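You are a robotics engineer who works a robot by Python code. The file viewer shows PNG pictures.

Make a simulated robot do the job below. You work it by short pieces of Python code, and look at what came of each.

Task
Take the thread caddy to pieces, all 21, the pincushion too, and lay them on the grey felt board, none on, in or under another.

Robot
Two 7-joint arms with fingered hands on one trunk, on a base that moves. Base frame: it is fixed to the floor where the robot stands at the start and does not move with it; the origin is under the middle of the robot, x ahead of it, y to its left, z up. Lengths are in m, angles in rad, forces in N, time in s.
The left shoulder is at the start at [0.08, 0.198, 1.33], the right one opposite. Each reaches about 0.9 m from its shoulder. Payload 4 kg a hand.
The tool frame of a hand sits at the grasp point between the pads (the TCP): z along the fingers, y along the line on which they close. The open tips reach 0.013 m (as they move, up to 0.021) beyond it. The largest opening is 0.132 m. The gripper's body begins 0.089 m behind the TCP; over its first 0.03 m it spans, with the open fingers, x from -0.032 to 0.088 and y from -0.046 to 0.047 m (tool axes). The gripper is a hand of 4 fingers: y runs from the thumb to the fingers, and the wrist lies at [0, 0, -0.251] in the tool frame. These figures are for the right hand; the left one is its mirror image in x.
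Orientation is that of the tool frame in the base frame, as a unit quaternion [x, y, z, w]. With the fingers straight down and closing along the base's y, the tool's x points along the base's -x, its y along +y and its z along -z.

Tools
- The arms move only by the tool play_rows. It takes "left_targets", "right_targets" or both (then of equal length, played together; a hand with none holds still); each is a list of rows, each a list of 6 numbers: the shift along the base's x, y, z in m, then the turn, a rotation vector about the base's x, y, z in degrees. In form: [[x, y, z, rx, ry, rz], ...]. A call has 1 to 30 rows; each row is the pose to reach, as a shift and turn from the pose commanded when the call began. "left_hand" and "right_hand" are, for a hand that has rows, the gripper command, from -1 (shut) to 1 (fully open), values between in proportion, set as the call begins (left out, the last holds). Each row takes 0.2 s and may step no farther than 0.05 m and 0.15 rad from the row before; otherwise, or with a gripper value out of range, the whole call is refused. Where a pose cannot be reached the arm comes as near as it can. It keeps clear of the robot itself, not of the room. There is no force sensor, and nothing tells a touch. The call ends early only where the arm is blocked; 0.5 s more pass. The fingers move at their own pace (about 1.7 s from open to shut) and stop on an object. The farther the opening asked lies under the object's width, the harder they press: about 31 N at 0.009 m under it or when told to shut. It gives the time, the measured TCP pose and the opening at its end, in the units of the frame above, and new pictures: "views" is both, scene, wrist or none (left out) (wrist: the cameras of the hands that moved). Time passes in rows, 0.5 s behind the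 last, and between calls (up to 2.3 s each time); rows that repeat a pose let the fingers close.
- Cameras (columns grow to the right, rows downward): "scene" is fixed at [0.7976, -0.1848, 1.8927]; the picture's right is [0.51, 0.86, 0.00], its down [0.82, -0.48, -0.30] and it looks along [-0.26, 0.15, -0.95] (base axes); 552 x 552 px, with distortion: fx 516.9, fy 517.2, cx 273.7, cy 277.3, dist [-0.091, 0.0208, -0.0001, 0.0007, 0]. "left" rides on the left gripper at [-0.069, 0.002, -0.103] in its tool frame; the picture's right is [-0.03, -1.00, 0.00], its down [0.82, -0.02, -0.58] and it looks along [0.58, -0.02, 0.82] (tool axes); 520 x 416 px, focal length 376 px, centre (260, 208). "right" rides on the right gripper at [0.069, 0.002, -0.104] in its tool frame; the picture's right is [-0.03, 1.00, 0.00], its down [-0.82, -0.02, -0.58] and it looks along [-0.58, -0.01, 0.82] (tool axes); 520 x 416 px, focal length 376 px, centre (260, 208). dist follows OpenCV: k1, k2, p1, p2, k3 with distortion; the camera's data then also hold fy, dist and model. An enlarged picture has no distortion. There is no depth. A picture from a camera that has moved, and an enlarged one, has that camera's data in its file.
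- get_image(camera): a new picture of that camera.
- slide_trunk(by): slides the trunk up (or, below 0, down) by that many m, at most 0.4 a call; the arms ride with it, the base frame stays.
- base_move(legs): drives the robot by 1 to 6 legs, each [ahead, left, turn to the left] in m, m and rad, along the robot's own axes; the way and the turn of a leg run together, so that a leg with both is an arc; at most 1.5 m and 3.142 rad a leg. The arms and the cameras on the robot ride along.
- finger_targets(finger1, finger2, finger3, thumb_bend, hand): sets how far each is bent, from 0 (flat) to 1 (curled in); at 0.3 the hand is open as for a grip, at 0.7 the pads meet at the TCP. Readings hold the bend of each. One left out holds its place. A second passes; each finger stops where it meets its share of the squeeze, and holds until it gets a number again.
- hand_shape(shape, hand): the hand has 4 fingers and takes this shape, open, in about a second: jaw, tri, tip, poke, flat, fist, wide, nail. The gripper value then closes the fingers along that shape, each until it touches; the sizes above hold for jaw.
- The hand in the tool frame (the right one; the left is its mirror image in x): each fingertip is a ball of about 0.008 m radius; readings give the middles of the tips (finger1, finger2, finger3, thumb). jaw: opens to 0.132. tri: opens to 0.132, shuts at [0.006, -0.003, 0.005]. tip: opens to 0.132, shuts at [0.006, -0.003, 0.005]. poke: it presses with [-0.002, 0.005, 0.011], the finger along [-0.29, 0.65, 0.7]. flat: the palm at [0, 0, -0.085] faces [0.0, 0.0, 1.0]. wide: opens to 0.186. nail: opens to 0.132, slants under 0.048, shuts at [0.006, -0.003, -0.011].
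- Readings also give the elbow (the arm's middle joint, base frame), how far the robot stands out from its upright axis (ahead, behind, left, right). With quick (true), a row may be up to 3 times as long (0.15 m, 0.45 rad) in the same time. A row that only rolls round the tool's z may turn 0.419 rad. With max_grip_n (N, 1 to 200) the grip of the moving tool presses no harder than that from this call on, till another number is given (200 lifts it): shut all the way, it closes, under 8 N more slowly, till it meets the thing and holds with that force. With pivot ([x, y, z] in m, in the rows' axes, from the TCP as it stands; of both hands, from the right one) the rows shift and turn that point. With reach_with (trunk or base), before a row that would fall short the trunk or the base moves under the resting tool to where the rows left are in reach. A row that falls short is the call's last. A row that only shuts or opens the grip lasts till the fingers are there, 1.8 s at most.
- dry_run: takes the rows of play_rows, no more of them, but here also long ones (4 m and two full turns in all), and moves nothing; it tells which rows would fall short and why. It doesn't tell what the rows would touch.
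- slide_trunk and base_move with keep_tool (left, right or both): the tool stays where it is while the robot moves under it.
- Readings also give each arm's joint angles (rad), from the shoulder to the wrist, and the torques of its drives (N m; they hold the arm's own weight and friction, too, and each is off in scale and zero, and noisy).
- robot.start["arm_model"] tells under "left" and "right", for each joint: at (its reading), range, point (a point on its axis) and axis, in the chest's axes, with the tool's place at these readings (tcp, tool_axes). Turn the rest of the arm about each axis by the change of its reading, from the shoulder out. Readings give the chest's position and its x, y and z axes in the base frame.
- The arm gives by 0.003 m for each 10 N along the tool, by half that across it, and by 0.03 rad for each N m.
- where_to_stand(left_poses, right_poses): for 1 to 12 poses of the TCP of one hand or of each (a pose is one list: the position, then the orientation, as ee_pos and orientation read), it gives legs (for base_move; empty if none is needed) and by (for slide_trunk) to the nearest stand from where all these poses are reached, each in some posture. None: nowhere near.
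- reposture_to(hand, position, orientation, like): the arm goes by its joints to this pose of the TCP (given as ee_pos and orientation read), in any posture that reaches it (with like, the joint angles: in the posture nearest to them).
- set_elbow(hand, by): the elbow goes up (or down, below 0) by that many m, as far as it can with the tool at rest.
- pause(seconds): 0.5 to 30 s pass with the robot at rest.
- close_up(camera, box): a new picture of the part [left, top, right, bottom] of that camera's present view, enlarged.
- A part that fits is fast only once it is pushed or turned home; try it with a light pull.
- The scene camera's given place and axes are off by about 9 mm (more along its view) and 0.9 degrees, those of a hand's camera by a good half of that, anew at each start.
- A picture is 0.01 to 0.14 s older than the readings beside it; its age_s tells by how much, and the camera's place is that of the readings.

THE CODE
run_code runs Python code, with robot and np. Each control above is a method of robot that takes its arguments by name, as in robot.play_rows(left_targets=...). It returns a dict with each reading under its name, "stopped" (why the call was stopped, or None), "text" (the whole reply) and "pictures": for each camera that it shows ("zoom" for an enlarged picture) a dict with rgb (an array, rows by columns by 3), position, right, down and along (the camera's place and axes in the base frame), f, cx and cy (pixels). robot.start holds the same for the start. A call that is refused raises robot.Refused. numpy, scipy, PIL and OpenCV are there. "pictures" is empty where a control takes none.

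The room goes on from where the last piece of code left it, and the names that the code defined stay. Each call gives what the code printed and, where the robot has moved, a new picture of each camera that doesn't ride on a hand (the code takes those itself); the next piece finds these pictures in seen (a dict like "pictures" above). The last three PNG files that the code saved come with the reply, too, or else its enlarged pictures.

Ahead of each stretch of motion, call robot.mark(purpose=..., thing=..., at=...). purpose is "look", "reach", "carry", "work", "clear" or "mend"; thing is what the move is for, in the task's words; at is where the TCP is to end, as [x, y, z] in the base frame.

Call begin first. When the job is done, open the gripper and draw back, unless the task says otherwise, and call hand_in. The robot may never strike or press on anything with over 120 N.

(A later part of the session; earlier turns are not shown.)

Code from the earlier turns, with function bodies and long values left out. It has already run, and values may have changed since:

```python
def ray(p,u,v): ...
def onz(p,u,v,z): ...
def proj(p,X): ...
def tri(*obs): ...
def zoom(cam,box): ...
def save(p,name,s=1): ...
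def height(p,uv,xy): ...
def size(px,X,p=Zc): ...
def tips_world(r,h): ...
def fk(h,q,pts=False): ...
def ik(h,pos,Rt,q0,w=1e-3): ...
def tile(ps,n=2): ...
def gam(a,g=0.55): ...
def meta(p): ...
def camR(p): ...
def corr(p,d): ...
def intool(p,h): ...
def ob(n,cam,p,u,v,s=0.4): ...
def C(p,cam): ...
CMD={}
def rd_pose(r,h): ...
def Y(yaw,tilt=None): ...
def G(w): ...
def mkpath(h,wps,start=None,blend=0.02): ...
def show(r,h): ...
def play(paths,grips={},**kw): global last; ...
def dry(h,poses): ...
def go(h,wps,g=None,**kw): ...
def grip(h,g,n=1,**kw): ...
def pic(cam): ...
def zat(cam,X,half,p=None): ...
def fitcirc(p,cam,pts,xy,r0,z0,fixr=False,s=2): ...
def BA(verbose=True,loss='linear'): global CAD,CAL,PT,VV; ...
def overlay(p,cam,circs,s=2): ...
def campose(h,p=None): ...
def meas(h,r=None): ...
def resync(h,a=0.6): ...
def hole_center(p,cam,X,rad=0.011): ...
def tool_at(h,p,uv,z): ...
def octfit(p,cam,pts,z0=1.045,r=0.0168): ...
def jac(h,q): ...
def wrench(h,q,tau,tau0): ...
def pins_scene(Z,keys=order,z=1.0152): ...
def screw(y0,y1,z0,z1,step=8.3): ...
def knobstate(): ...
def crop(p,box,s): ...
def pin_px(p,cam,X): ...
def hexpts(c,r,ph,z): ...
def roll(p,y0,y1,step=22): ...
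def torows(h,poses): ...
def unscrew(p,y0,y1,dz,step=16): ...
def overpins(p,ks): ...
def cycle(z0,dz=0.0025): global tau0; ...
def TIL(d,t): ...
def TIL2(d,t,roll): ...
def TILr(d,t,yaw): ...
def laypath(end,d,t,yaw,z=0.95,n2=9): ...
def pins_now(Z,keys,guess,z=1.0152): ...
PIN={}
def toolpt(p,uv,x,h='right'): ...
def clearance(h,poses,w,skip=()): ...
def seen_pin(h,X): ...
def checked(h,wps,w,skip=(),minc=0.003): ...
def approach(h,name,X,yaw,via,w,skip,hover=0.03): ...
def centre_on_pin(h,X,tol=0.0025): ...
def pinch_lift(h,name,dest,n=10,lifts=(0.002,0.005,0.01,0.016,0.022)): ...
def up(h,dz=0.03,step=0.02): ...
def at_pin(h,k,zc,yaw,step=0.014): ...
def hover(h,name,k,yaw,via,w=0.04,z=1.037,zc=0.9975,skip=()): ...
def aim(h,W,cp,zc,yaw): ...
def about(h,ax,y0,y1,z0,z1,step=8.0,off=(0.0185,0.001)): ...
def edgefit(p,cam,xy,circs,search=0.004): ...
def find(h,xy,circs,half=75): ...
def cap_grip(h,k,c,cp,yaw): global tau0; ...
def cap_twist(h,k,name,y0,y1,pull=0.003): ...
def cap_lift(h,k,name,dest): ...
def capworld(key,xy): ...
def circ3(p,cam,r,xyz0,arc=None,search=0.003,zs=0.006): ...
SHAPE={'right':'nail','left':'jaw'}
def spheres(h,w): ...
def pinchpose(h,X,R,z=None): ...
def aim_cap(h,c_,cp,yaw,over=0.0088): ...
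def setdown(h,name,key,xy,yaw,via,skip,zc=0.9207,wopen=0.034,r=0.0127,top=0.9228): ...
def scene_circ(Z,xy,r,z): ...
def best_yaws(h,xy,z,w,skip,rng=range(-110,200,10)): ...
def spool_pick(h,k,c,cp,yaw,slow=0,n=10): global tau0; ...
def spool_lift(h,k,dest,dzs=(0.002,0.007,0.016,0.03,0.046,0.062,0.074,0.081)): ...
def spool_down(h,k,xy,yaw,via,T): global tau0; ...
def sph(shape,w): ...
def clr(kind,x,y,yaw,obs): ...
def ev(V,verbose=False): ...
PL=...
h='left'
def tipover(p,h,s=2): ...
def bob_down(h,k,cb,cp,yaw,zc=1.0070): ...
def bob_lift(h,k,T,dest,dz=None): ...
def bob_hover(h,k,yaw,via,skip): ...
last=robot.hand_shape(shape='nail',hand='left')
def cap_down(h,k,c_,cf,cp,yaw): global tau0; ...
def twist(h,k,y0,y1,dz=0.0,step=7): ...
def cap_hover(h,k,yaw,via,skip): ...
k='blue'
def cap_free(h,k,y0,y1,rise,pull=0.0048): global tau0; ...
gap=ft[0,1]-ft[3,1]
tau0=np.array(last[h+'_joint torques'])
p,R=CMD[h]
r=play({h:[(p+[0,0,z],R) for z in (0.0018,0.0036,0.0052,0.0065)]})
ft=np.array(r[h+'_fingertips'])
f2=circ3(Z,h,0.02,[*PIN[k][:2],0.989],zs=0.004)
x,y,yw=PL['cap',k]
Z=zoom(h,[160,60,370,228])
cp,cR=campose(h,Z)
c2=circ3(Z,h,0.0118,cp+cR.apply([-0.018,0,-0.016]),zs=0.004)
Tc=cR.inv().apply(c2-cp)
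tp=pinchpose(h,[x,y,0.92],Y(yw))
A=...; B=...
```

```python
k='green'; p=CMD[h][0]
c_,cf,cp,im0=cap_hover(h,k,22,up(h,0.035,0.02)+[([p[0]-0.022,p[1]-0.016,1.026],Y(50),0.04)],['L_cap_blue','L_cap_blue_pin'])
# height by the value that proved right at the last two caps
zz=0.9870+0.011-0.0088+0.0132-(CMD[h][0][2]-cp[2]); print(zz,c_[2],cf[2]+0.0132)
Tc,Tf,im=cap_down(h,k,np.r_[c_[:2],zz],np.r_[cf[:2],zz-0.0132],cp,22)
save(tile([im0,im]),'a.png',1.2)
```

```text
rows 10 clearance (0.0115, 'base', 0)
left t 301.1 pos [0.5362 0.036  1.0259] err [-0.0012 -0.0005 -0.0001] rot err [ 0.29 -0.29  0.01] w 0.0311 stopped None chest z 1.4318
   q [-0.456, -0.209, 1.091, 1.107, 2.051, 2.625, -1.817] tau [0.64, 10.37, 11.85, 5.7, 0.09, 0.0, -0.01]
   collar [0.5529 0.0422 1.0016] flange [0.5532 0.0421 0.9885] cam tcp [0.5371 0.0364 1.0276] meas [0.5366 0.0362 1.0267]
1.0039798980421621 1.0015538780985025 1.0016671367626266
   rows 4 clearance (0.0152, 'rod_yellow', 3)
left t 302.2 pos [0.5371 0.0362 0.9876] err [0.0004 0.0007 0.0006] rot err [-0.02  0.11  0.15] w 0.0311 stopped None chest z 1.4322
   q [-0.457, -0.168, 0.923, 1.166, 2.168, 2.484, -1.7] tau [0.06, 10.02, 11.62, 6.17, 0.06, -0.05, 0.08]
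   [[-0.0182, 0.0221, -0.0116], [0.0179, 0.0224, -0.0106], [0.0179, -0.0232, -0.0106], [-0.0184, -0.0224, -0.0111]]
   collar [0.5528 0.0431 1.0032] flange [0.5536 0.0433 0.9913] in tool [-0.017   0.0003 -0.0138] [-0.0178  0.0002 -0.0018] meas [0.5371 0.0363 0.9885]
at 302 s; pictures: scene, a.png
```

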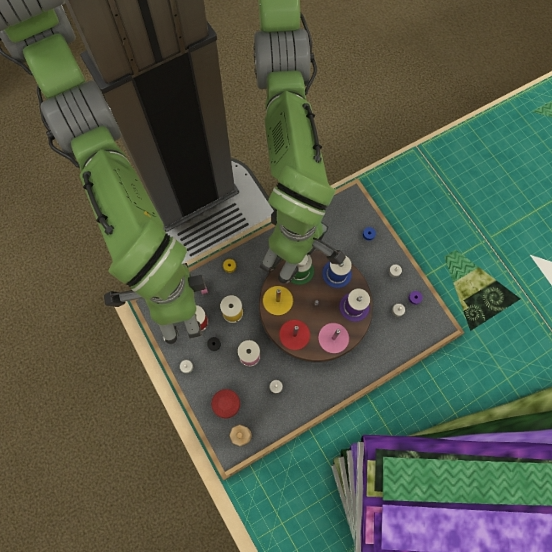

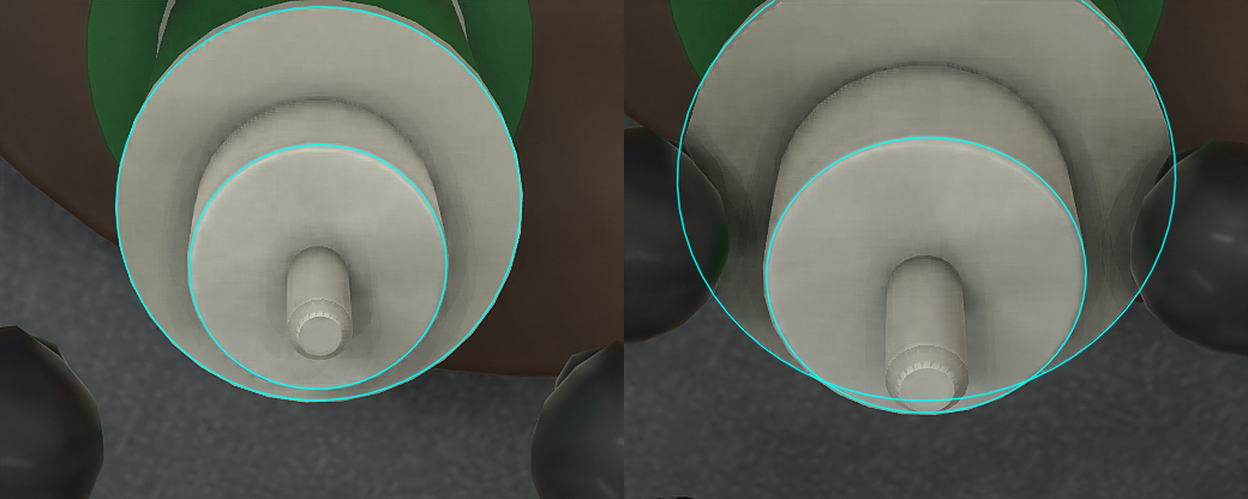

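```python
p,R=CMD[h]; p=p+R.apply([0.0006,0,0.0002])
r=play({h:[(p,R)]*5},{h:-1},max_grip_n=30); ft=np.array(r[h+'_fingertips']); gap=ft[0,1]-ft[3,1]; print(ft.tolist(),gap); tau0=np.array(last[h+'_joint torques']); A=zoom(h,[160,50,370,218])
if not 0.027<gap<0.042: save(A,'a.png'); raise RuntimeError('odd')
p,R=CMD[h]; robot.mark(purpose='work',thing='green spool cap',at=[float(v) for v in p+[0,0,0.0065]])
r=play({h:[(p+[0,0,z],R) for z in (0.0018,0.0036,0.0052,0.0065)]}); ft=np.array(r[h+'_fingertips']); print(ft.tolist(),ft[0,1]-ft[3,1],meas(h)[0])
print('wrench',wrench(h,last[h+'_joint angles'],last[h+'_joint torques'],tau0))
B=zoom(h,[160,50,370,218]); save(tile([A,B]),'a.png',1.3)
Z=zat(h,[*PIN[k][:2],0.998],85); cp,cR=campose(h,Z); c2=circ3(Z,h,0.0118,[*PIN[k][:2],1.004],zs=0.006); f2=circ3(Z,h,0.02,[*PIN[k][:2],0.989],zs=0.004)
print('collar',c2,'flange',f2,'tool',cR.inv().apply(c2-cp),cR.inv().apply(f2-cp),cp)
```

```text
left t 304.1 pos [0.5364 0.0351 0.9874] err [ 0.0002 -0.0001  0.0006] rot err [0.09 0.13 0.26] w 0.0075 stopped None chest z 1.4322
   q [-0.457, -0.169, 0.922, 1.168, 2.168, 2.484, -1.7] tau [0.0, 11.0, 12.22, 6.28, -0.18, 0.01, -0.03]
[[-0.0183, 0.0165, -0.0106], [0.0182, 0.0045, -0.0124], [0.0175, -0.0057, -0.0125], [-0.0191, -0.0167, -0.0111]] 0.0332
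left t 305.4 pos [0.5362 0.0354 0.9946] err [0.     0.0002 0.0013] rot err [0.   0.   0.15] w 0.0084 stopped None chest z 1.4322
   q [-0.457, -0.176, 0.948, 1.162, 2.15, 2.506, -1.717] tau [0.15, 11.04, 11.58, 6.11, 0.05, -0.06, 0.04]
[[-0.0183, 0.0165, -0.0106], [0.0182, 0.0045, -0.0124], [0.0182, -0.0047, -0.0119], [-0.0196, -0.0147, -0.0122]] 0.0312 [0.5364 0.0359 0.994 ]
wrench [ 1.85 -1.65 -2.55 -0.08  0.03  0.07]
collar [0.5534 0.0434 0.9971] flange [0.5536 0.043  0.9876] tool [-0.0182  0.0002 -0.0037] [-0.0183 -0.0002  0.0058] [0.5366 0.0364 0.9934]
at 305 s; pictures: scene, a.png
```

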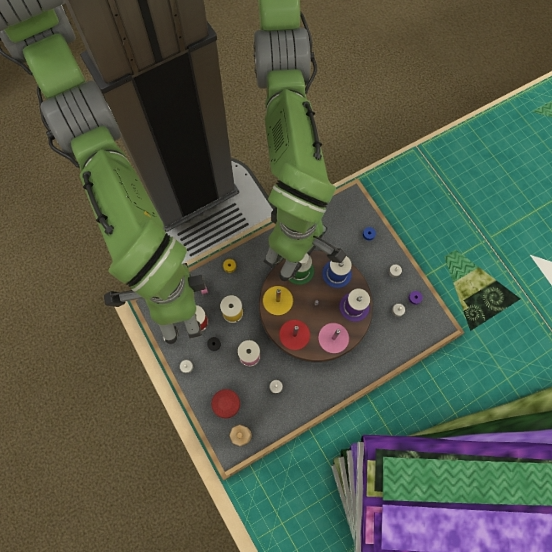

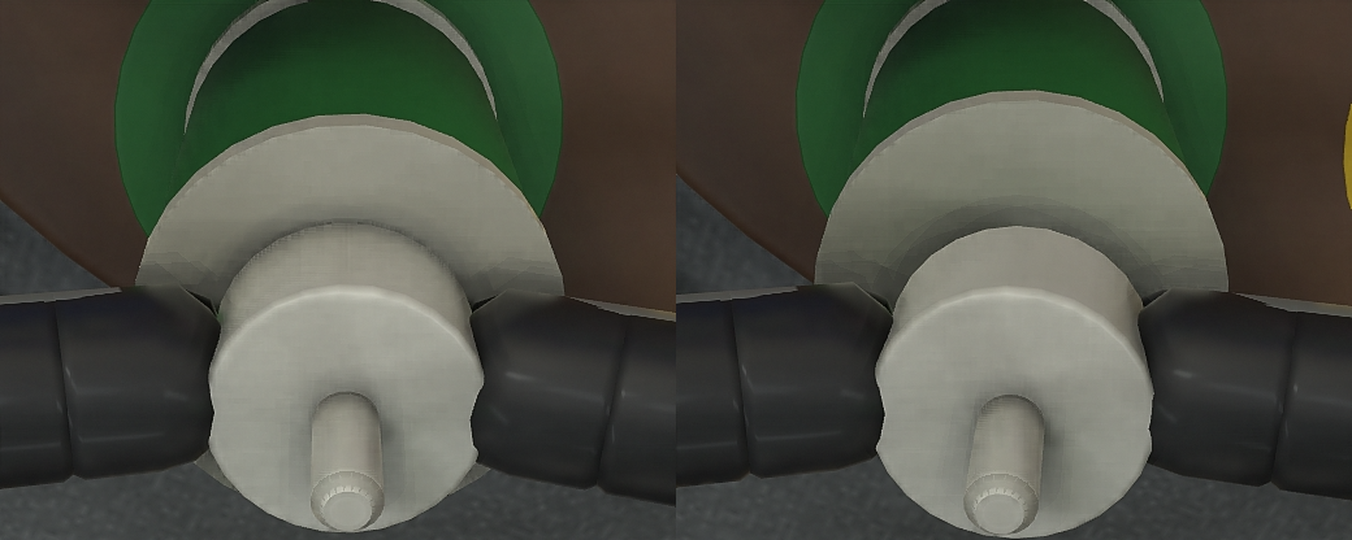

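```python
x,y,yw=PL['cap',k]
A=cap_lift(h,k,'green spool cap',[x,y,0.91]); save(A,'a.png',1.5)
```

```text
left t 307.0 pos [0.5356 0.0353 1.0219] err [-0.0006  0.0001 -0.0004] rot err [-0.02  0.11  0.15] w 0.0074 stopped None chest z 1.4322
   q [-0.459, -0.204, 1.07, 1.115, 2.065, 2.613, -1.801] tau [-0.14, 10.99, 11.59, 5.69, -0.06, -0.05, 0.01]
   gap 0.033
at 307 s; pictures: scene, a.png
```

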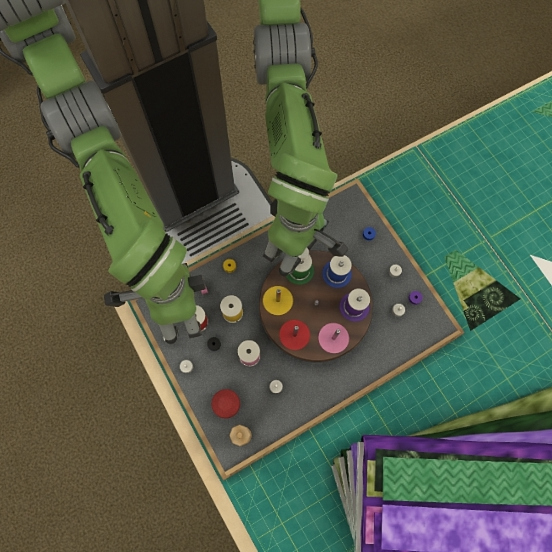

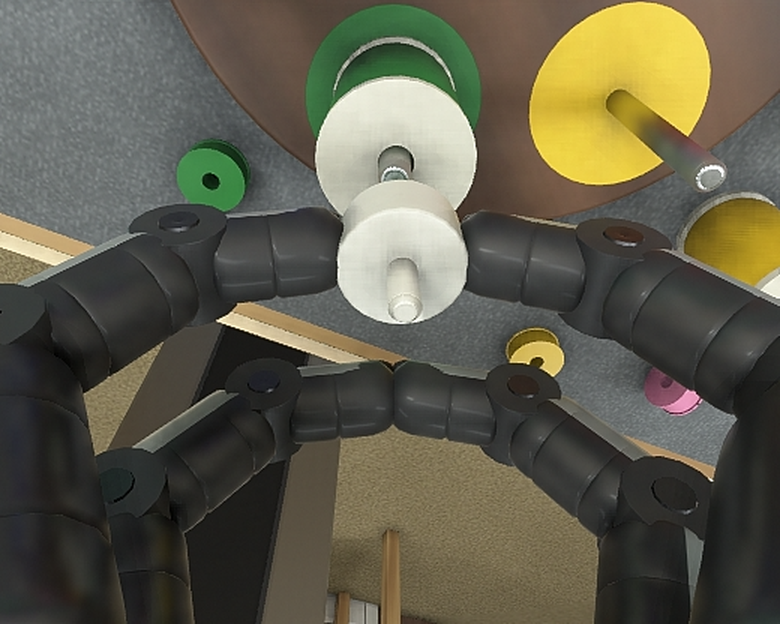

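```python
tp=pinchpose(h,[x,y,0.92],Y(yw))
A,B=setdown(h,'green spool cap','cap_green',(x,y),yw,[([tp[0]+0.004,tp[1]-0.022,1.016],Y(yw+2),0.035)],[],zc=0.9206,wopen=0.030)
capworld('cap_green',(x,y))
save(tile([A,B]),'a.png')
SHAPE[h]='jaw'
for q in ('green','blue','purple'): print(q,best_yaws(h,PIN[q][:2],0.98,0.05,['spool_'+q,'rod_'+q],range(-30,130,10)))
SHAPE[h]='nail'
```

```text
open clearance (0.0095, 'L_bob_green', 0)
   rows 9 clearance (0.0122, 'L_bob_blue', 8)
left t 309.3 pos [0.508  0.1756 0.9092] err [-0.0002  0.0011 -0.0004] rot err [0.   0.   0.38] w 0.0074 stopped None chest z 1.4322
   q [-0.122, -0.429, 0.888, 1.285, 2.386, 2.166, -2.059] tau [0.11, 6.38, 10.38, 6.48, 0.06, -0.1, 0.11]
   [0.508  0.1761 0.9097] gap 0.0334
left t 310.8 pos [0.5079 0.1755 0.9093] err [-0.0003  0.001  -0.0003] rot err [0.   0.   0.38] w 0.0302 stopped None chest z 1.4322
   q [-0.122, -0.429, 0.888, 1.286, 2.386, 2.166, -2.059] tau [0.07, 6.85, 10.25, 6.38, 0.02, -0.03, 0.06]
   [[-0.018, 0.0229, -0.0117], [0.018, 0.0235, -0.0112], [0.0181, -0.0229, -0.0109], [-0.0179, -0.0232, -0.0115]]
green [(-30, -0.0033), (-20, -0.0075), (-10, -0.0076), (0, -0.0036), (10, 0.0033), (20, 0.0115), (30, 0.0094), (40, 0.0058), (50, 0.0073), (60, 0.013), (70, 0.021), (80, 0.0187), (90, 0.0103), (100, 0.0022), (110, -0.0043), (120, -0.0078)]
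blue [(-30, -0.0033), (-20, -0.0075), (-10, -0.0076), (0, -0.0036), (10, 0.0033), (20, 0.0115), (30, 0.0103), (40, 0.0023), (50, -0.0043), (60, -0.0078), (70, -0.0071), (80, -0.0025), (90, -0.0033), (100, -0.0074), (110, -0.0075), (120, -0.0078)]
purple [(-30, 0.0198), (-20, 0.0166), (-10, 0.0095), (0, 0.0056), (10, 0.0068), (20, 0.0124), (30, 0.0092), (40, 0.0023), (50, -0.0043), (60, -0.0078), (70, -0.0071), (80, -0.0025), (90, -0.0033), (100, -0.0074), (110, -0.0075), (120, -0.0035)]
at 311 s; pictures: scene, a.png
```

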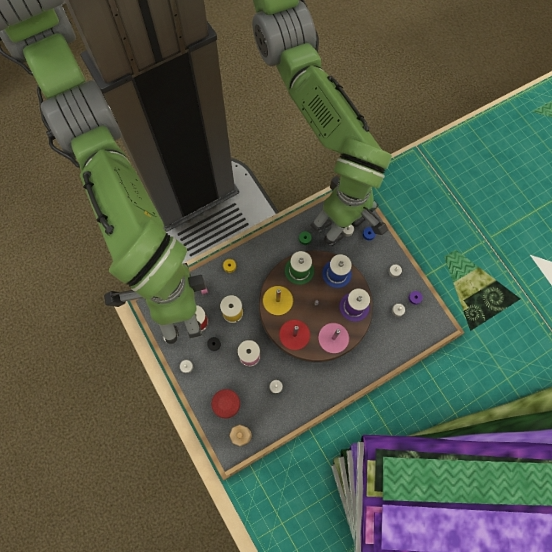

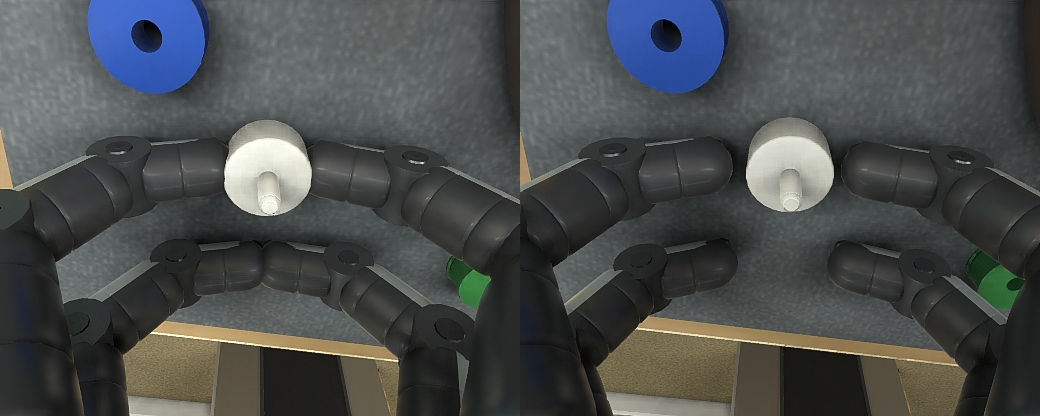

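```python
p,R=CMD[h]
robot.mark(purpose='clear',thing='green spool cap',at=[float(v) for v in p+[0.002,-0.01,0.12]])
ps=checked(h,up(h,0.035,0.02)+[(p+[0.002,-0.01,0.12],Y(12),0.04)],0.032,['L_cap_green','L_cap_green_pin']); play({h:ps})
SHAPE[h]='jaw'; print('open here',clearance(h,[tuple(CMD[h])],0.132))
k='green'; robot.mark(purpose='reach',thing='green spool',at=[float(PIN[k][0]),float(PIN[k][1]),0.98])
last=robot.hand_shape(shape='jaw',hand='left')
ps=checked(h,[([*PIN[k][:2],1.038],Y(23),0.024)],0.132); play({h:ps},{h:G(0.046)}); print(last[h+'_fingertips'])
def spool_see(h,k):
    Z=zat(h,[*PIN[k][:2],0.989],75); cp,cR=campose(h,Z); f_=circ3(Z,h,0.02,[*PIN[k][:2],0.989],zs=0.004); print('   flange',f_,'in tool',cR.inv().apply(f_-cp),'cam tcp',cp,'meas',meas(h)[0])
    return f_,cp,overlay(Z,h,[(*f_,0.02)],1)
f_,cp,im=spool_see(h,k); save(tile([im,pic(h)]),'a.png')
```

```text
rows 5 clearance (0.0148, 'L_bob_blue', 0)
left t 312.3 pos [0.5087 0.1646 1.0288] err [-0.0015  0.0001 -0.0008] rot err [ 0.04 -0.34 -0.18] w 0.0301 stopped None chest z 1.4322
   q [-0.152, -0.56, 1.307, 1.241, 2.063, 2.613, -2.288] tau [-0.3, 6.82, 11.26, 5.82, -0.06, 0.03, -0.03]
open here (0.0403, 'spool_green', 0)
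   rows 7 clearance (0.019, 'rod_green', 2)
left t 315.1 pos [0.5527 0.0432 1.0394] err [-0.0014  0.      0.0014] rot err [ 0.36 -0.04  0.07] w 0.0458 stopped None chest z 1.4326
   q [-0.426, -0.173, 1.145, 1.009, 2.059, 2.613, -1.82] tau [0.12, 10.66, 12.06, 6.23, 0.11, -0.14, 0.07]
[[-0.0177, 0.0273, 0.0049], [0.018, 0.0271, 0.0047], [0.0181, -0.028, 0.0051], [-0.0179, -0.0328, 0.0058]]
   flange [0.554  0.0436 0.9891] in tool [0.0015 0.     0.0502] cam tcp [0.5554 0.044  1.0393] meas [0.554  0.0436 1.0394]
at 315 s; pictures: scene, a.png
```

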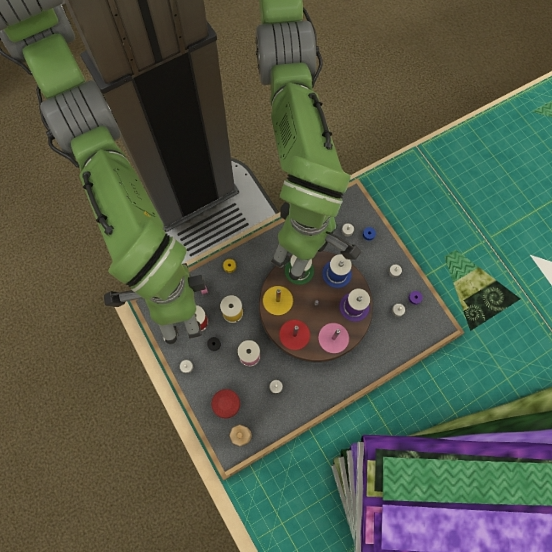

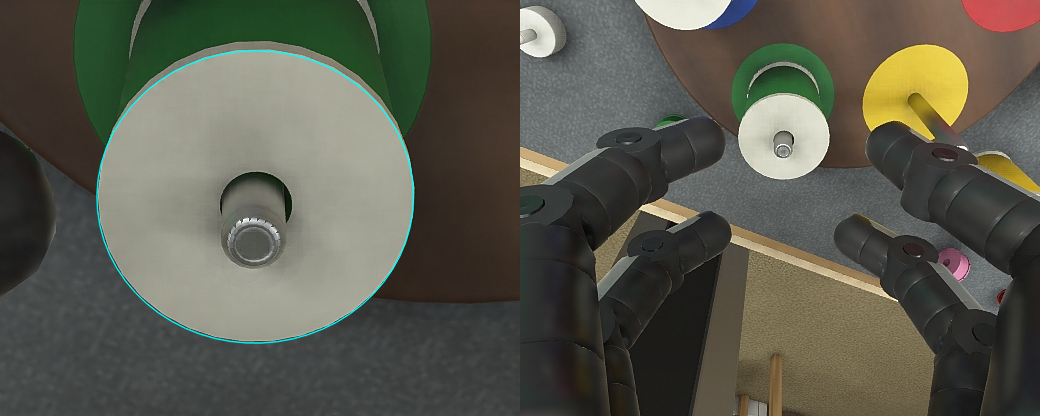

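```python
A=spool_pick(h,k,f_[:2],cp,23)
ft=np.array(last[h+'_fingertips']); gap=ft[0,1]-ft[3,1]; print(gap)
if not 0.029<gap<0.042: save(A,'a.png'); raise RuntimeError('odd grip')
x,y,yw=PL['spool',k]
B,T=spool_lift(h,k,[x,y,0.956])
save(tile([A,B]),'a.png')
```

```text
clearance (0.014, 'rod_yellow', 4) 
left t 316.4 pos [0.553  0.044  0.9787] err [0.0003 0.0011 0.0001] rot err [ 0.27 -0.18  0.07] w 0.0458 stopped None chest z 1.4326
   q [-0.426, -0.133, 0.911, 1.101, 2.225, 2.402, -1.656] tau [0.01, 10.43, 11.88, 6.41, 0.08, -0.11, 0.08]
left t 318.0 pos [0.553  0.0439 0.9786] err [ 0.0003  0.001  -0.    ] rot err [ 0.27 -0.18  0.07] w 0.0191 stopped None chest z 1.4326
   q [-0.426, -0.134, 0.911, 1.103, 2.225, 2.4, -1.656] tau [0.16, 10.53, 12.14, 6.31, -0.13, 0.02, -0.03]
   [[-0.0177, 0.0168, 0.0053], [0.0179, 0.0163, 0.0047], [0.0181, -0.0167, 0.0051], [-0.0189, -0.017, 0.0049]]
0.0338
left t 320.1 pos [0.5519 0.0431 1.0595] err [-0.0008  0.0002 -0.0001] rot err [ 0.27 -0.18  0.07] w 0.0191 stopped None chest z 1.4326
   q [-0.428, -0.206, 1.271, 0.93, 2.033, 2.646, -1.847] tau [0.31, 11.65, 12.26, 5.91, -0.02, 0.01, -0.01]
   [[-0.0177, 0.0168, 0.0053], [0.0179, 0.0163, 0.0047], [0.0181, -0.0167, 0.0051], [-0.0189, -0.017, 0.0049]]
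   flange in tool [ 0.0003 -0.0001 -0.0101]
at 320 s; pictures: scene, a.png
```

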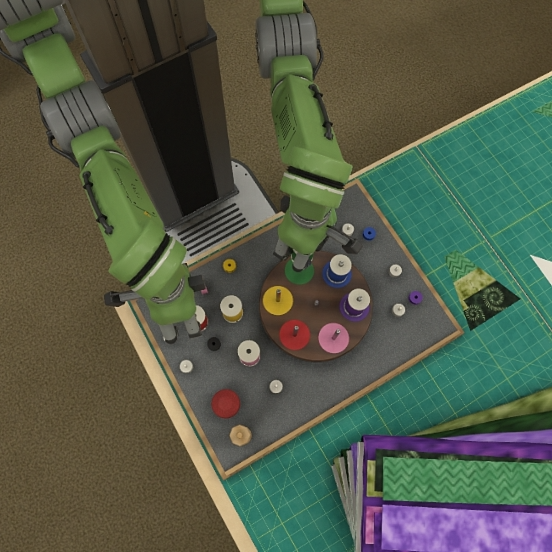

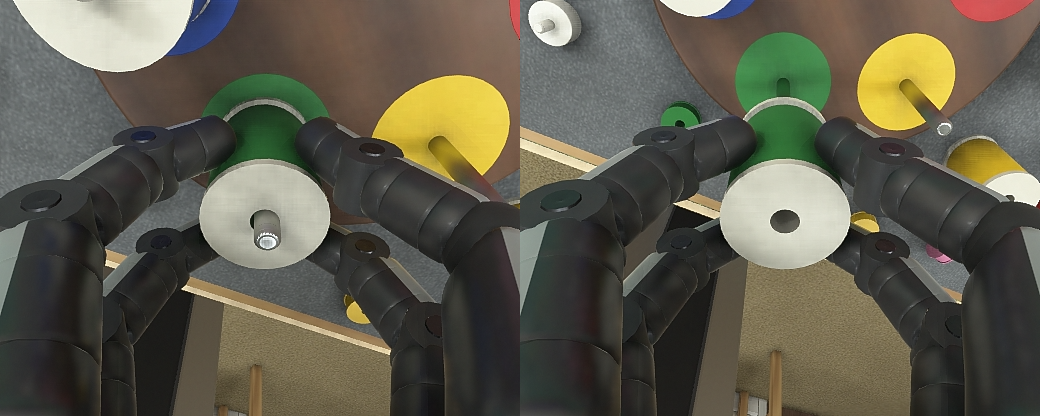

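```python
A,B=spool_down(h,k,(x,y),yw,[([x+0.012,y+0.007,1.057],Y(yw),0.04)],T)
save(tile([A,B]),'a.png')
print('blue',best_yaws(h,PIN['blue'][:2],0.98,0.05,['spool_blue','rod_blue'],range(0,60,5)))
```

```text
open clearance (0.0203, 'base', 0)
   rows 8 clearance (0.0196, 'base', 7)
   foot clearance (np.float64(0.02084840418462672), 'base')
left t 322.2 pos [ 0.4797 -0.001   0.9578] err [-0.0003 -0.001   0.0016] rot err [ 0.25 -0.07  0.39] w 0.0191 stopped None chest z 1.4313
   q [-0.609, -0.372, 1.089, 1.094, 2.311, 2.278, -1.433] tau [-0.1, 7.87, 11.64, 6.51, 0.0, -0.08, 0.02]
   [ 0.4796 -0.0002  0.9573]
left t 323.5 pos [ 0.4796 -0.0008  0.9579] err [-0.0004 -0.0008  0.0017] rot err [ 0.25 -0.07  0.39] w 0.0455 stopped None chest z 1.4313
   q [-0.609, -0.374, 1.089, 1.094, 2.309, 2.278, -1.435] tau [-0.03, 8.57, 11.46, 6.21, 0.05, -0.06, 0.03]
blue [(0, 0.0106), (5, 0.0144), (10, 0.0185), (15, 0.0224), (20, 0.0187), (25, 0.0146), (30, 0.0103), (35, 0.0062), (40, 0.0023), (45, -0.0013), (50, -0.0043), (55, -0.0065)]
at 324 s; pictures: scene, a.png
```

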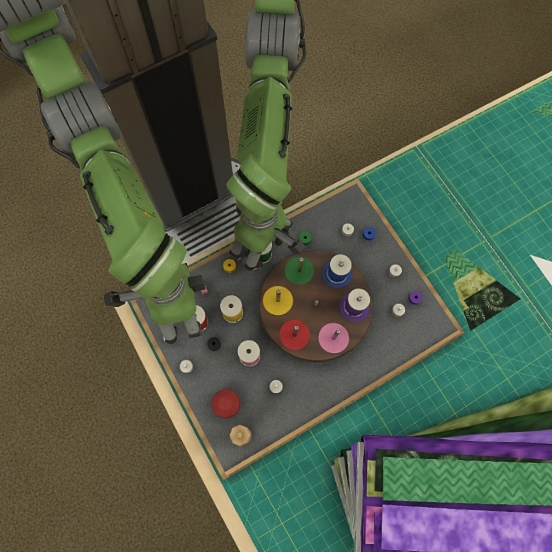

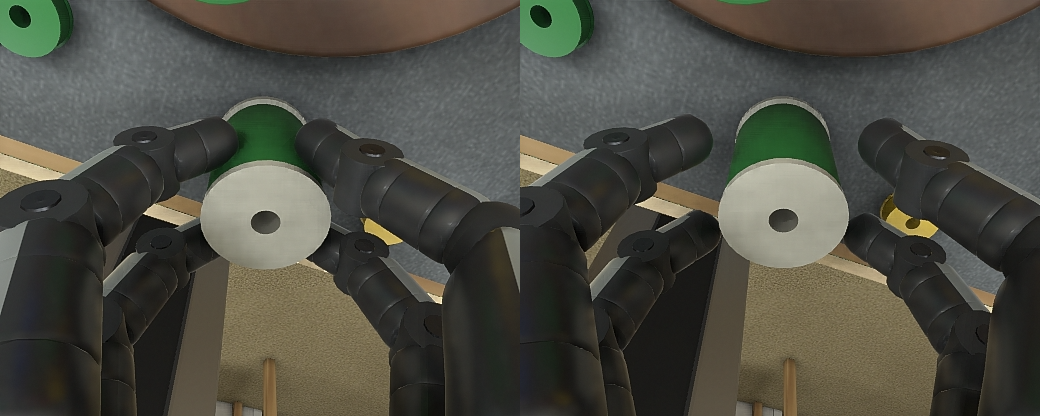

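```python
k='blue'; p=CMD[h][0]
robot.mark(purpose='reach',thing='blue spool',at=[float(PIN[k][0]),float(PIN[k][1]),0.98])
ps=checked(h,up(h,0.05,0.024)+[([p[0]+0.03,p[1]+0.027,1.04],Y(20),0.04),([*PIN[k][:2],1.038],Y(20),0.04)],0.05,['L_spool_green']); play({h:ps})
f_,cp,im=spool_see(h,k)
if np.hypot(*(f_[:2]-PIN[k][:2]))>0.004 or abs(f_[2]-0.989)>0.003: save(im,'a.png'); raise RuntimeError('look')
A=spool_pick(h,k,f_[:2],cp,20)
ft=np.array(last[h+'_fingertips']); gap=ft[0,1]-ft[3,1]; print(gap)
if not 0.029<gap<0.042: save(A,'a.png'); raise RuntimeError('odd grip')
x,y,yw=PL['spool',k]
B,T=spool_lift(h,k,[x,y,0.956])
save(tile([A,B]),'a.png')
```

```text
rows 8 clearance (0.0242, 'rod_green', 5)
left t 325.7 pos [0.5954 0.1032 1.0382] err [-0.0017  0.0002  0.0002] rot err [ 0.25 -0.07  0.39] w 0.0457 stopped None chest z 1.4313
   q [-0.262, -0.14, 1.267, 0.777, 2.194, 2.443, -1.899] tau [-0.43, 11.58, 12.2, 6.42, 0.03, -0.13, 0.07]
   flange [0.5963 0.1029 0.989 ] in tool [ 0.0003 -0.001   0.0494] cam tcp [0.5962 0.1037 1.0384] meas [0.5958 0.1035 1.0383]
   clearance (0.0191, 'spool_purple', 3) 
left t 327.0 pos [0.5969 0.1014 0.9795] err [-0.0003 -0.0007 -0.0002] rot err [ 0.25 -0.07  0.39] w 0.0457 stopped None chest z 1.4313
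   q [-0.264, -0.112, 1.077, 0.838, 2.321, 2.26, -1.768] tau [0.09, 11.71, 11.94, 6.49, 0.06, -0.12, 0.06]
left t 328.7 pos [0.5968 0.1012 0.9794] err [-0.0004 -0.0009 -0.0003] rot err [ 0.25 -0.07  0.39] w 0.0183 stopped None chest z 1.4313
   q [-0.264, -0.113, 1.077, 0.838, 2.321, 2.258, -1.768] tau [0.2, 11.98, 12.61, 6.33, -0.07, -0.06, 0.02]
   [[-0.0182, 0.0191, 0.005], [0.0173, 0.0181, 0.0049], [0.0178, -0.016, 0.0051], [-0.0191, -0.0145, 0.0054]]
0.0336
left t 330.8 pos [0.5977 0.1039 1.0611] err [0.0005 0.0018 0.0004] rot err [ 0.25 -0.07  0.39] w 0.0187 stopped None chest z 1.4313
   q [-0.262, -0.133, 1.333, 0.74, 2.14, 2.515, -1.953] tau [0.26, 12.83, 12.4, 6.15, -0.02, 0.04, 0.03]
   [[-0.0175, 0.0183, 0.004], [0.0189, 0.0168, 0.0045], [0.0178, -0.016, 0.0051], [-0.0192, -0.0147, 0.004]]
   flange in tool [ 0.0014  0.0012 -0.0082]
at 331 s; pictures: scene, a.png
```

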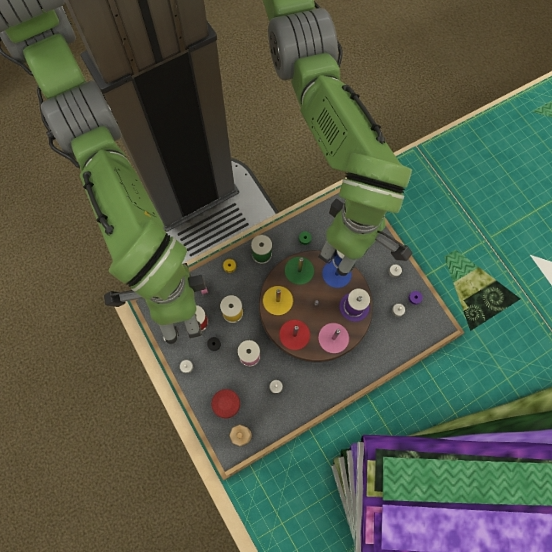

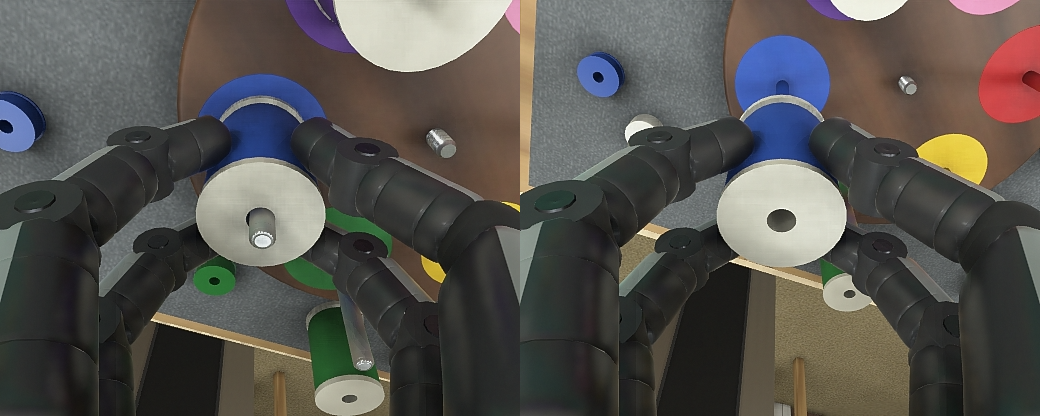

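```python
T=np.array([0.0005,0.0012,-0.0096])
A,B=spool_down(h,k,(x,y),yw-4,[([x+0.015,y-0.005,1.057],Y(yw-6),0.04)],T)
save(tile([A,B]),'a.png')
print('purple',best_yaws(h,PIN['purple'][:2],0.98,0.05,['spool_purple','rod_purple'],range(0,100,5)))
print('dest',best_yaws(h,PL['spool','purple'][:2],0.956,0.05,['spool_purple'],range(0,100,5)))
```

```text
open clearance (0.0201, 'L_bob_green', 0)
   rows 8 clearance (0.024, 'L_bob_green', 7)
   foot clearance (np.float64(0.01947278984298233), 'L_bob_green')
left t 332.7 pos [0.4848 0.1427 0.9567] err [-0.0002 -0.0003  0.    ] rot err [0.29 0.21 0.17] w 0.0189 stopped None chest z 1.4313
   q [-0.229, -0.604, 1.155, 1.272, 2.295, 2.306, -1.574] tau [0.39, 5.18, 10.91, 6.4, -0.02, -0.11, 0.03]
   [0.4852 0.1436 0.9571]
left t 334.1 pos [0.4846 0.1428 0.9566] err [-0.0004 -0.0002 -0.0001] rot err [0.18 0.18 0.17] w 0.0465 stopped None chest z 1.4313
   q [-0.229, -0.606, 1.154, 1.274, 2.297, 2.304, -1.574] tau [0.1, 5.81, 10.65, 6.05, 0.02, -0.02, 0.03]
purple [(0, 0.0056), (5, 0.0056), (10, 0.0068), (15, 0.0092), (20, 0.0124), (25, 0.0124), (30, 0.0092), (35, 0.0068), (40, 0.0056), (45, 0.0056), (50, 0.007), (55, 0.0069), (60, 0.005), (65, 0.0044), (70, 0.0052), (75, 0.0073), (80, 0.0103), (85, 0.0129), (90, 0.0094), (95, 0.0066)]
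dest [(0, 0.0112), (5, 0.0099), (10, 0.008), (15, 0.0075), (20, 0.0083), (25, 0.0104), (30, 0.0102), (35, 0.0101), (40, 0.0101), (45, 0.0103), (50, 0.0105), (55, 0.011), (60, 0.0116), (65, 0.0125), (70, 0.0137), (75, 0.0119), (80, 0.0102), (85, 0.009), (90, 0.0085), (95, 0.0087)]
at 334 s; pictures: scene, a.png
```

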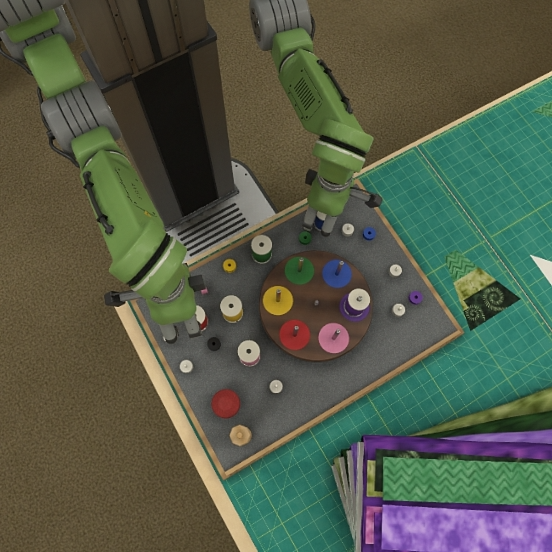

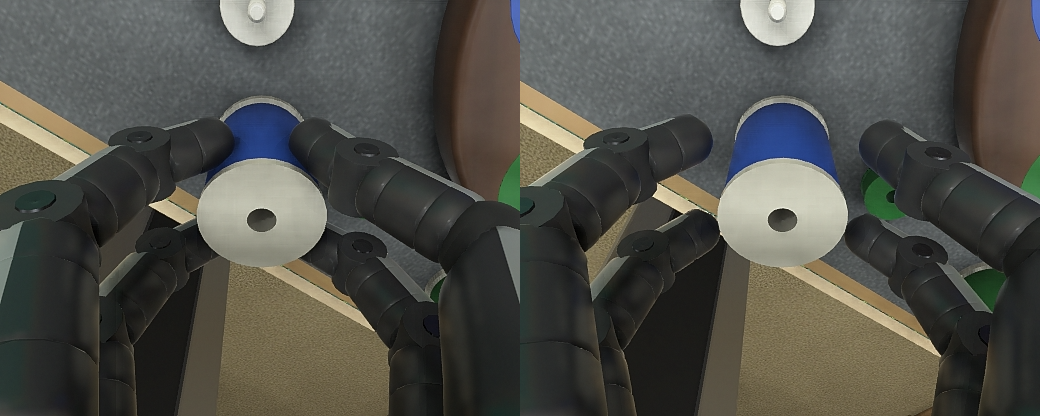

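```python
k='purple'; p=CMD[h][0]
robot.mark(purpose='reach',thing='purple spool',at=[float(PIN[k][0]),float(PIN[k][1]),0.98])
ps=checked(h,up(h,0.05,0.024)+[([p[0]+0.045,p[1]-0.012,1.04],Y(32),0.04),([*PIN[k][:2],1.038],Y(23),0.04)],0.05,['L_spool_blue']); play({h:ps})
f_,cp,im=spool_see(h,k)
if np.hypot(*(f_[:2]-PIN[k][:2]))>0.004 or abs(f_[2]-0.989)>0.003: save(im,'a.png'); raise RuntimeError('look')
A=spool_pick(h,k,f_[:2],cp,23)
ft=np.array(last[h+'_fingertips']); gap=ft[0,1]-ft[3,1]; print(gap); zg=meas(h)[0][2]
if not 0.029<gap<0.042: save(A,'a.png'); raise RuntimeError('odd grip')
x,y,yw=PL['spool',k]
B,T=spool_lift(h,k,[x,y,0.956]); print(zg)
save(tile([A,B]),'a.png')
```

```text
rows 9 clearance (0.0259, 'rod_blue', 4)
left t 336.4 pos [0.6703 0.0943 1.038 ] err [-0.0001 -0.0014  0.    ] rot err [0.   0.   0.07] w 0.0464 stopped None chest z 1.43
   q [-0.236, 0.26, 0.962, 0.621, 2.279, 2.332, -1.796] tau [-0.77, 15.25, 12.56, 6.12, 0.01, -0.08, 0.07]
   flange [0.6694 0.0964 0.9892] in tool [ 0.0011 -0.0005  0.0495] cam tcp [0.6704 0.0972 1.0387] meas [0.6704 0.0958 1.0384]
   clearance (0.0135, 'rod_pink', 4) 
left t 337.8 pos [0.6703 0.0953 0.9807] err [0.0009 0.0005 0.0011] rot err [0.11 0.02 0.07] w 0.0464 stopped None chest z 1.43
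   q [-0.239, 0.271, 0.796, 0.668, 2.393, 2.147, -1.674] tau [0.17, 15.28, 12.92, 6.53, -0.01, -0.04, 0.04]
left t 339.5 pos [0.6703 0.0953 0.9807] err [0.0009 0.0005 0.0011] rot err [ 0.14 -0.09  0.07] w 0.0196 stopped None chest z 1.43
   q [-0.239, 0.269, 0.796, 0.668, 2.395, 2.147, -1.674] tau [0.02, 16.0, 12.88, 6.13, 0.02, -0.06, 0.05]
   [[-0.0174, 0.0171, 0.0041], [0.0176, 0.016, 0.0043], [0.018, -0.0182, 0.0053], [-0.0192, -0.0164, 0.0054]]
0.0335
left t 341.5 pos [0.669  0.0967 1.0605] err [-0.0004  0.0019 -0.0001] rot err [ 0.14 -0.09  0.07] w 0.0189 stopped None chest z 1.43
   q [-0.241, 0.257, 1.019, 0.606, 2.229, 2.4, -1.84] tau [-0.01, 16.57, 12.37, 6.13, -0.03, -0.01, 0.02]
   [[-0.0174, 0.0171, 0.0041], [0.0176, 0.0147, 0.005], [0.0181, -0.0162, 0.0049], [-0.0192, -0.0164, 0.0054]]
   flange in tool [-0.0003 -0.0003 -0.0094]
0.9803861765454583
at 342 s; pictures: scene, a.png
```

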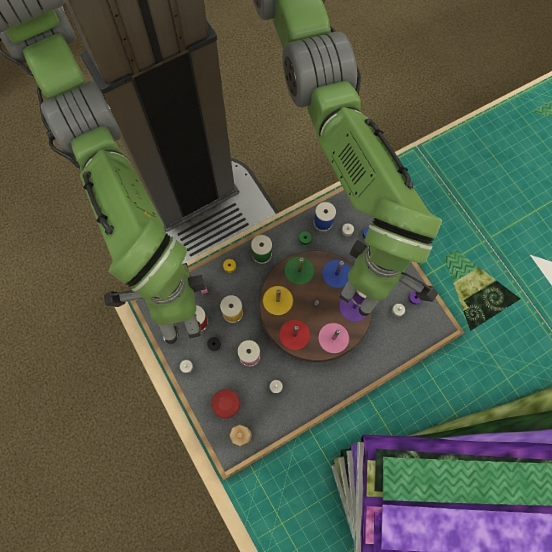

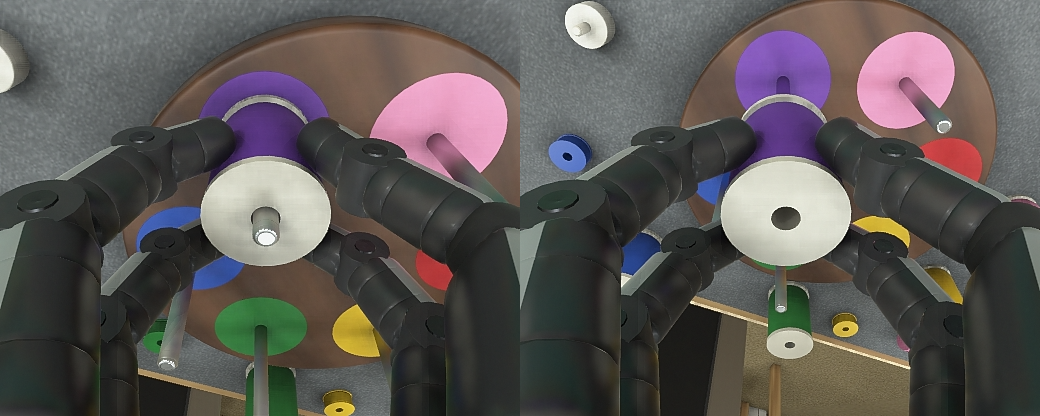

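```python
A,B=spool_down(h,k,(x,y+0.002),30,[([x+0.008,y-0.009,1.057],Y(29),0.04)],T)
save(tile([A,B]),'a.png')
```

```text
open clearance (0.0114, 'base', 0)
   rows 8 clearance (0.0186, 'rod_blue', 7)
   foot clearance (np.float64(0.01880000000000014), 'L_cap_blue')
left t 343.9 pos [0.6028 0.1859 0.9572] err [-0.0002 -0.0001  0.0003] rot err [ 0.14 -0.08 -0.09] w 0.019 stopped None chest z 1.4306
   q [-0.073, -0.127, 1.011, 0.887, 2.358, 2.206, -1.756] tau [0.07, 11.47, 11.64, 5.77, 0.11, 0.13, 0.01]
   [0.6029 0.1865 0.9574]
left t 345.3 pos [0.6034 0.1855 0.9573] err [ 0.0004 -0.0005  0.0004] rot err [ 0.14 -0.08 -0.09] w 0.0465 stopped None chest z 1.4306
   q [-0.073, -0.129, 1.009, 0.888, 2.36, 2.204, -1.754] tau [-0.1, 11.87, 12.01, 6.0, 0.03, -0.03, 0.06]
at 346 s; pictures: scene, a.png
```

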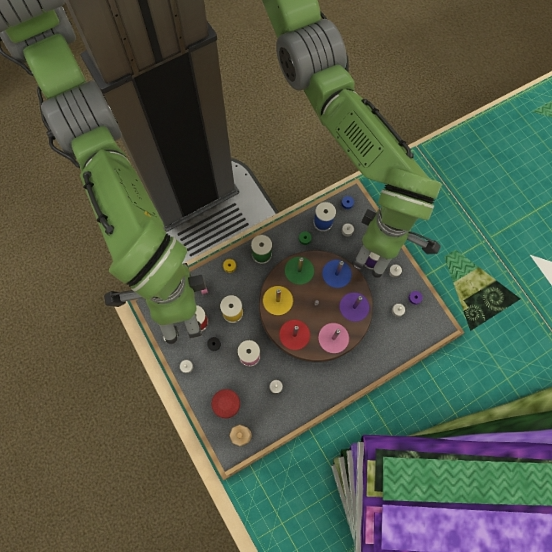

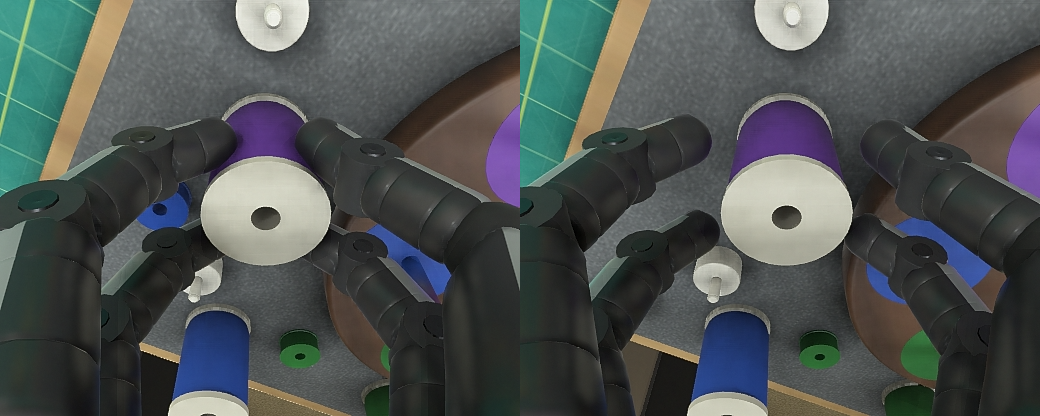

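```python
print('blue in A',onz(C(A,h),163,207,0.9215))
S=pic('scene'); print('scene blue',onz(C(S,'scene'),348,202,0.9215), onz(C(S,'scene'),369,233,0.9215))
Z=zoom('scene',[290,170,440,320]); save(Z,'a.png',1.6)
save(tile([A,B,pic(h),pic(h)]),'b.png',1.3)
```

```text
blue in A [0.5564 0.2115 0.9215]
scene blue [0.4719 0.212  0.9215] [0.5521 0.2104 0.9215]
at 346 s; pictures: a.png, b.png
```

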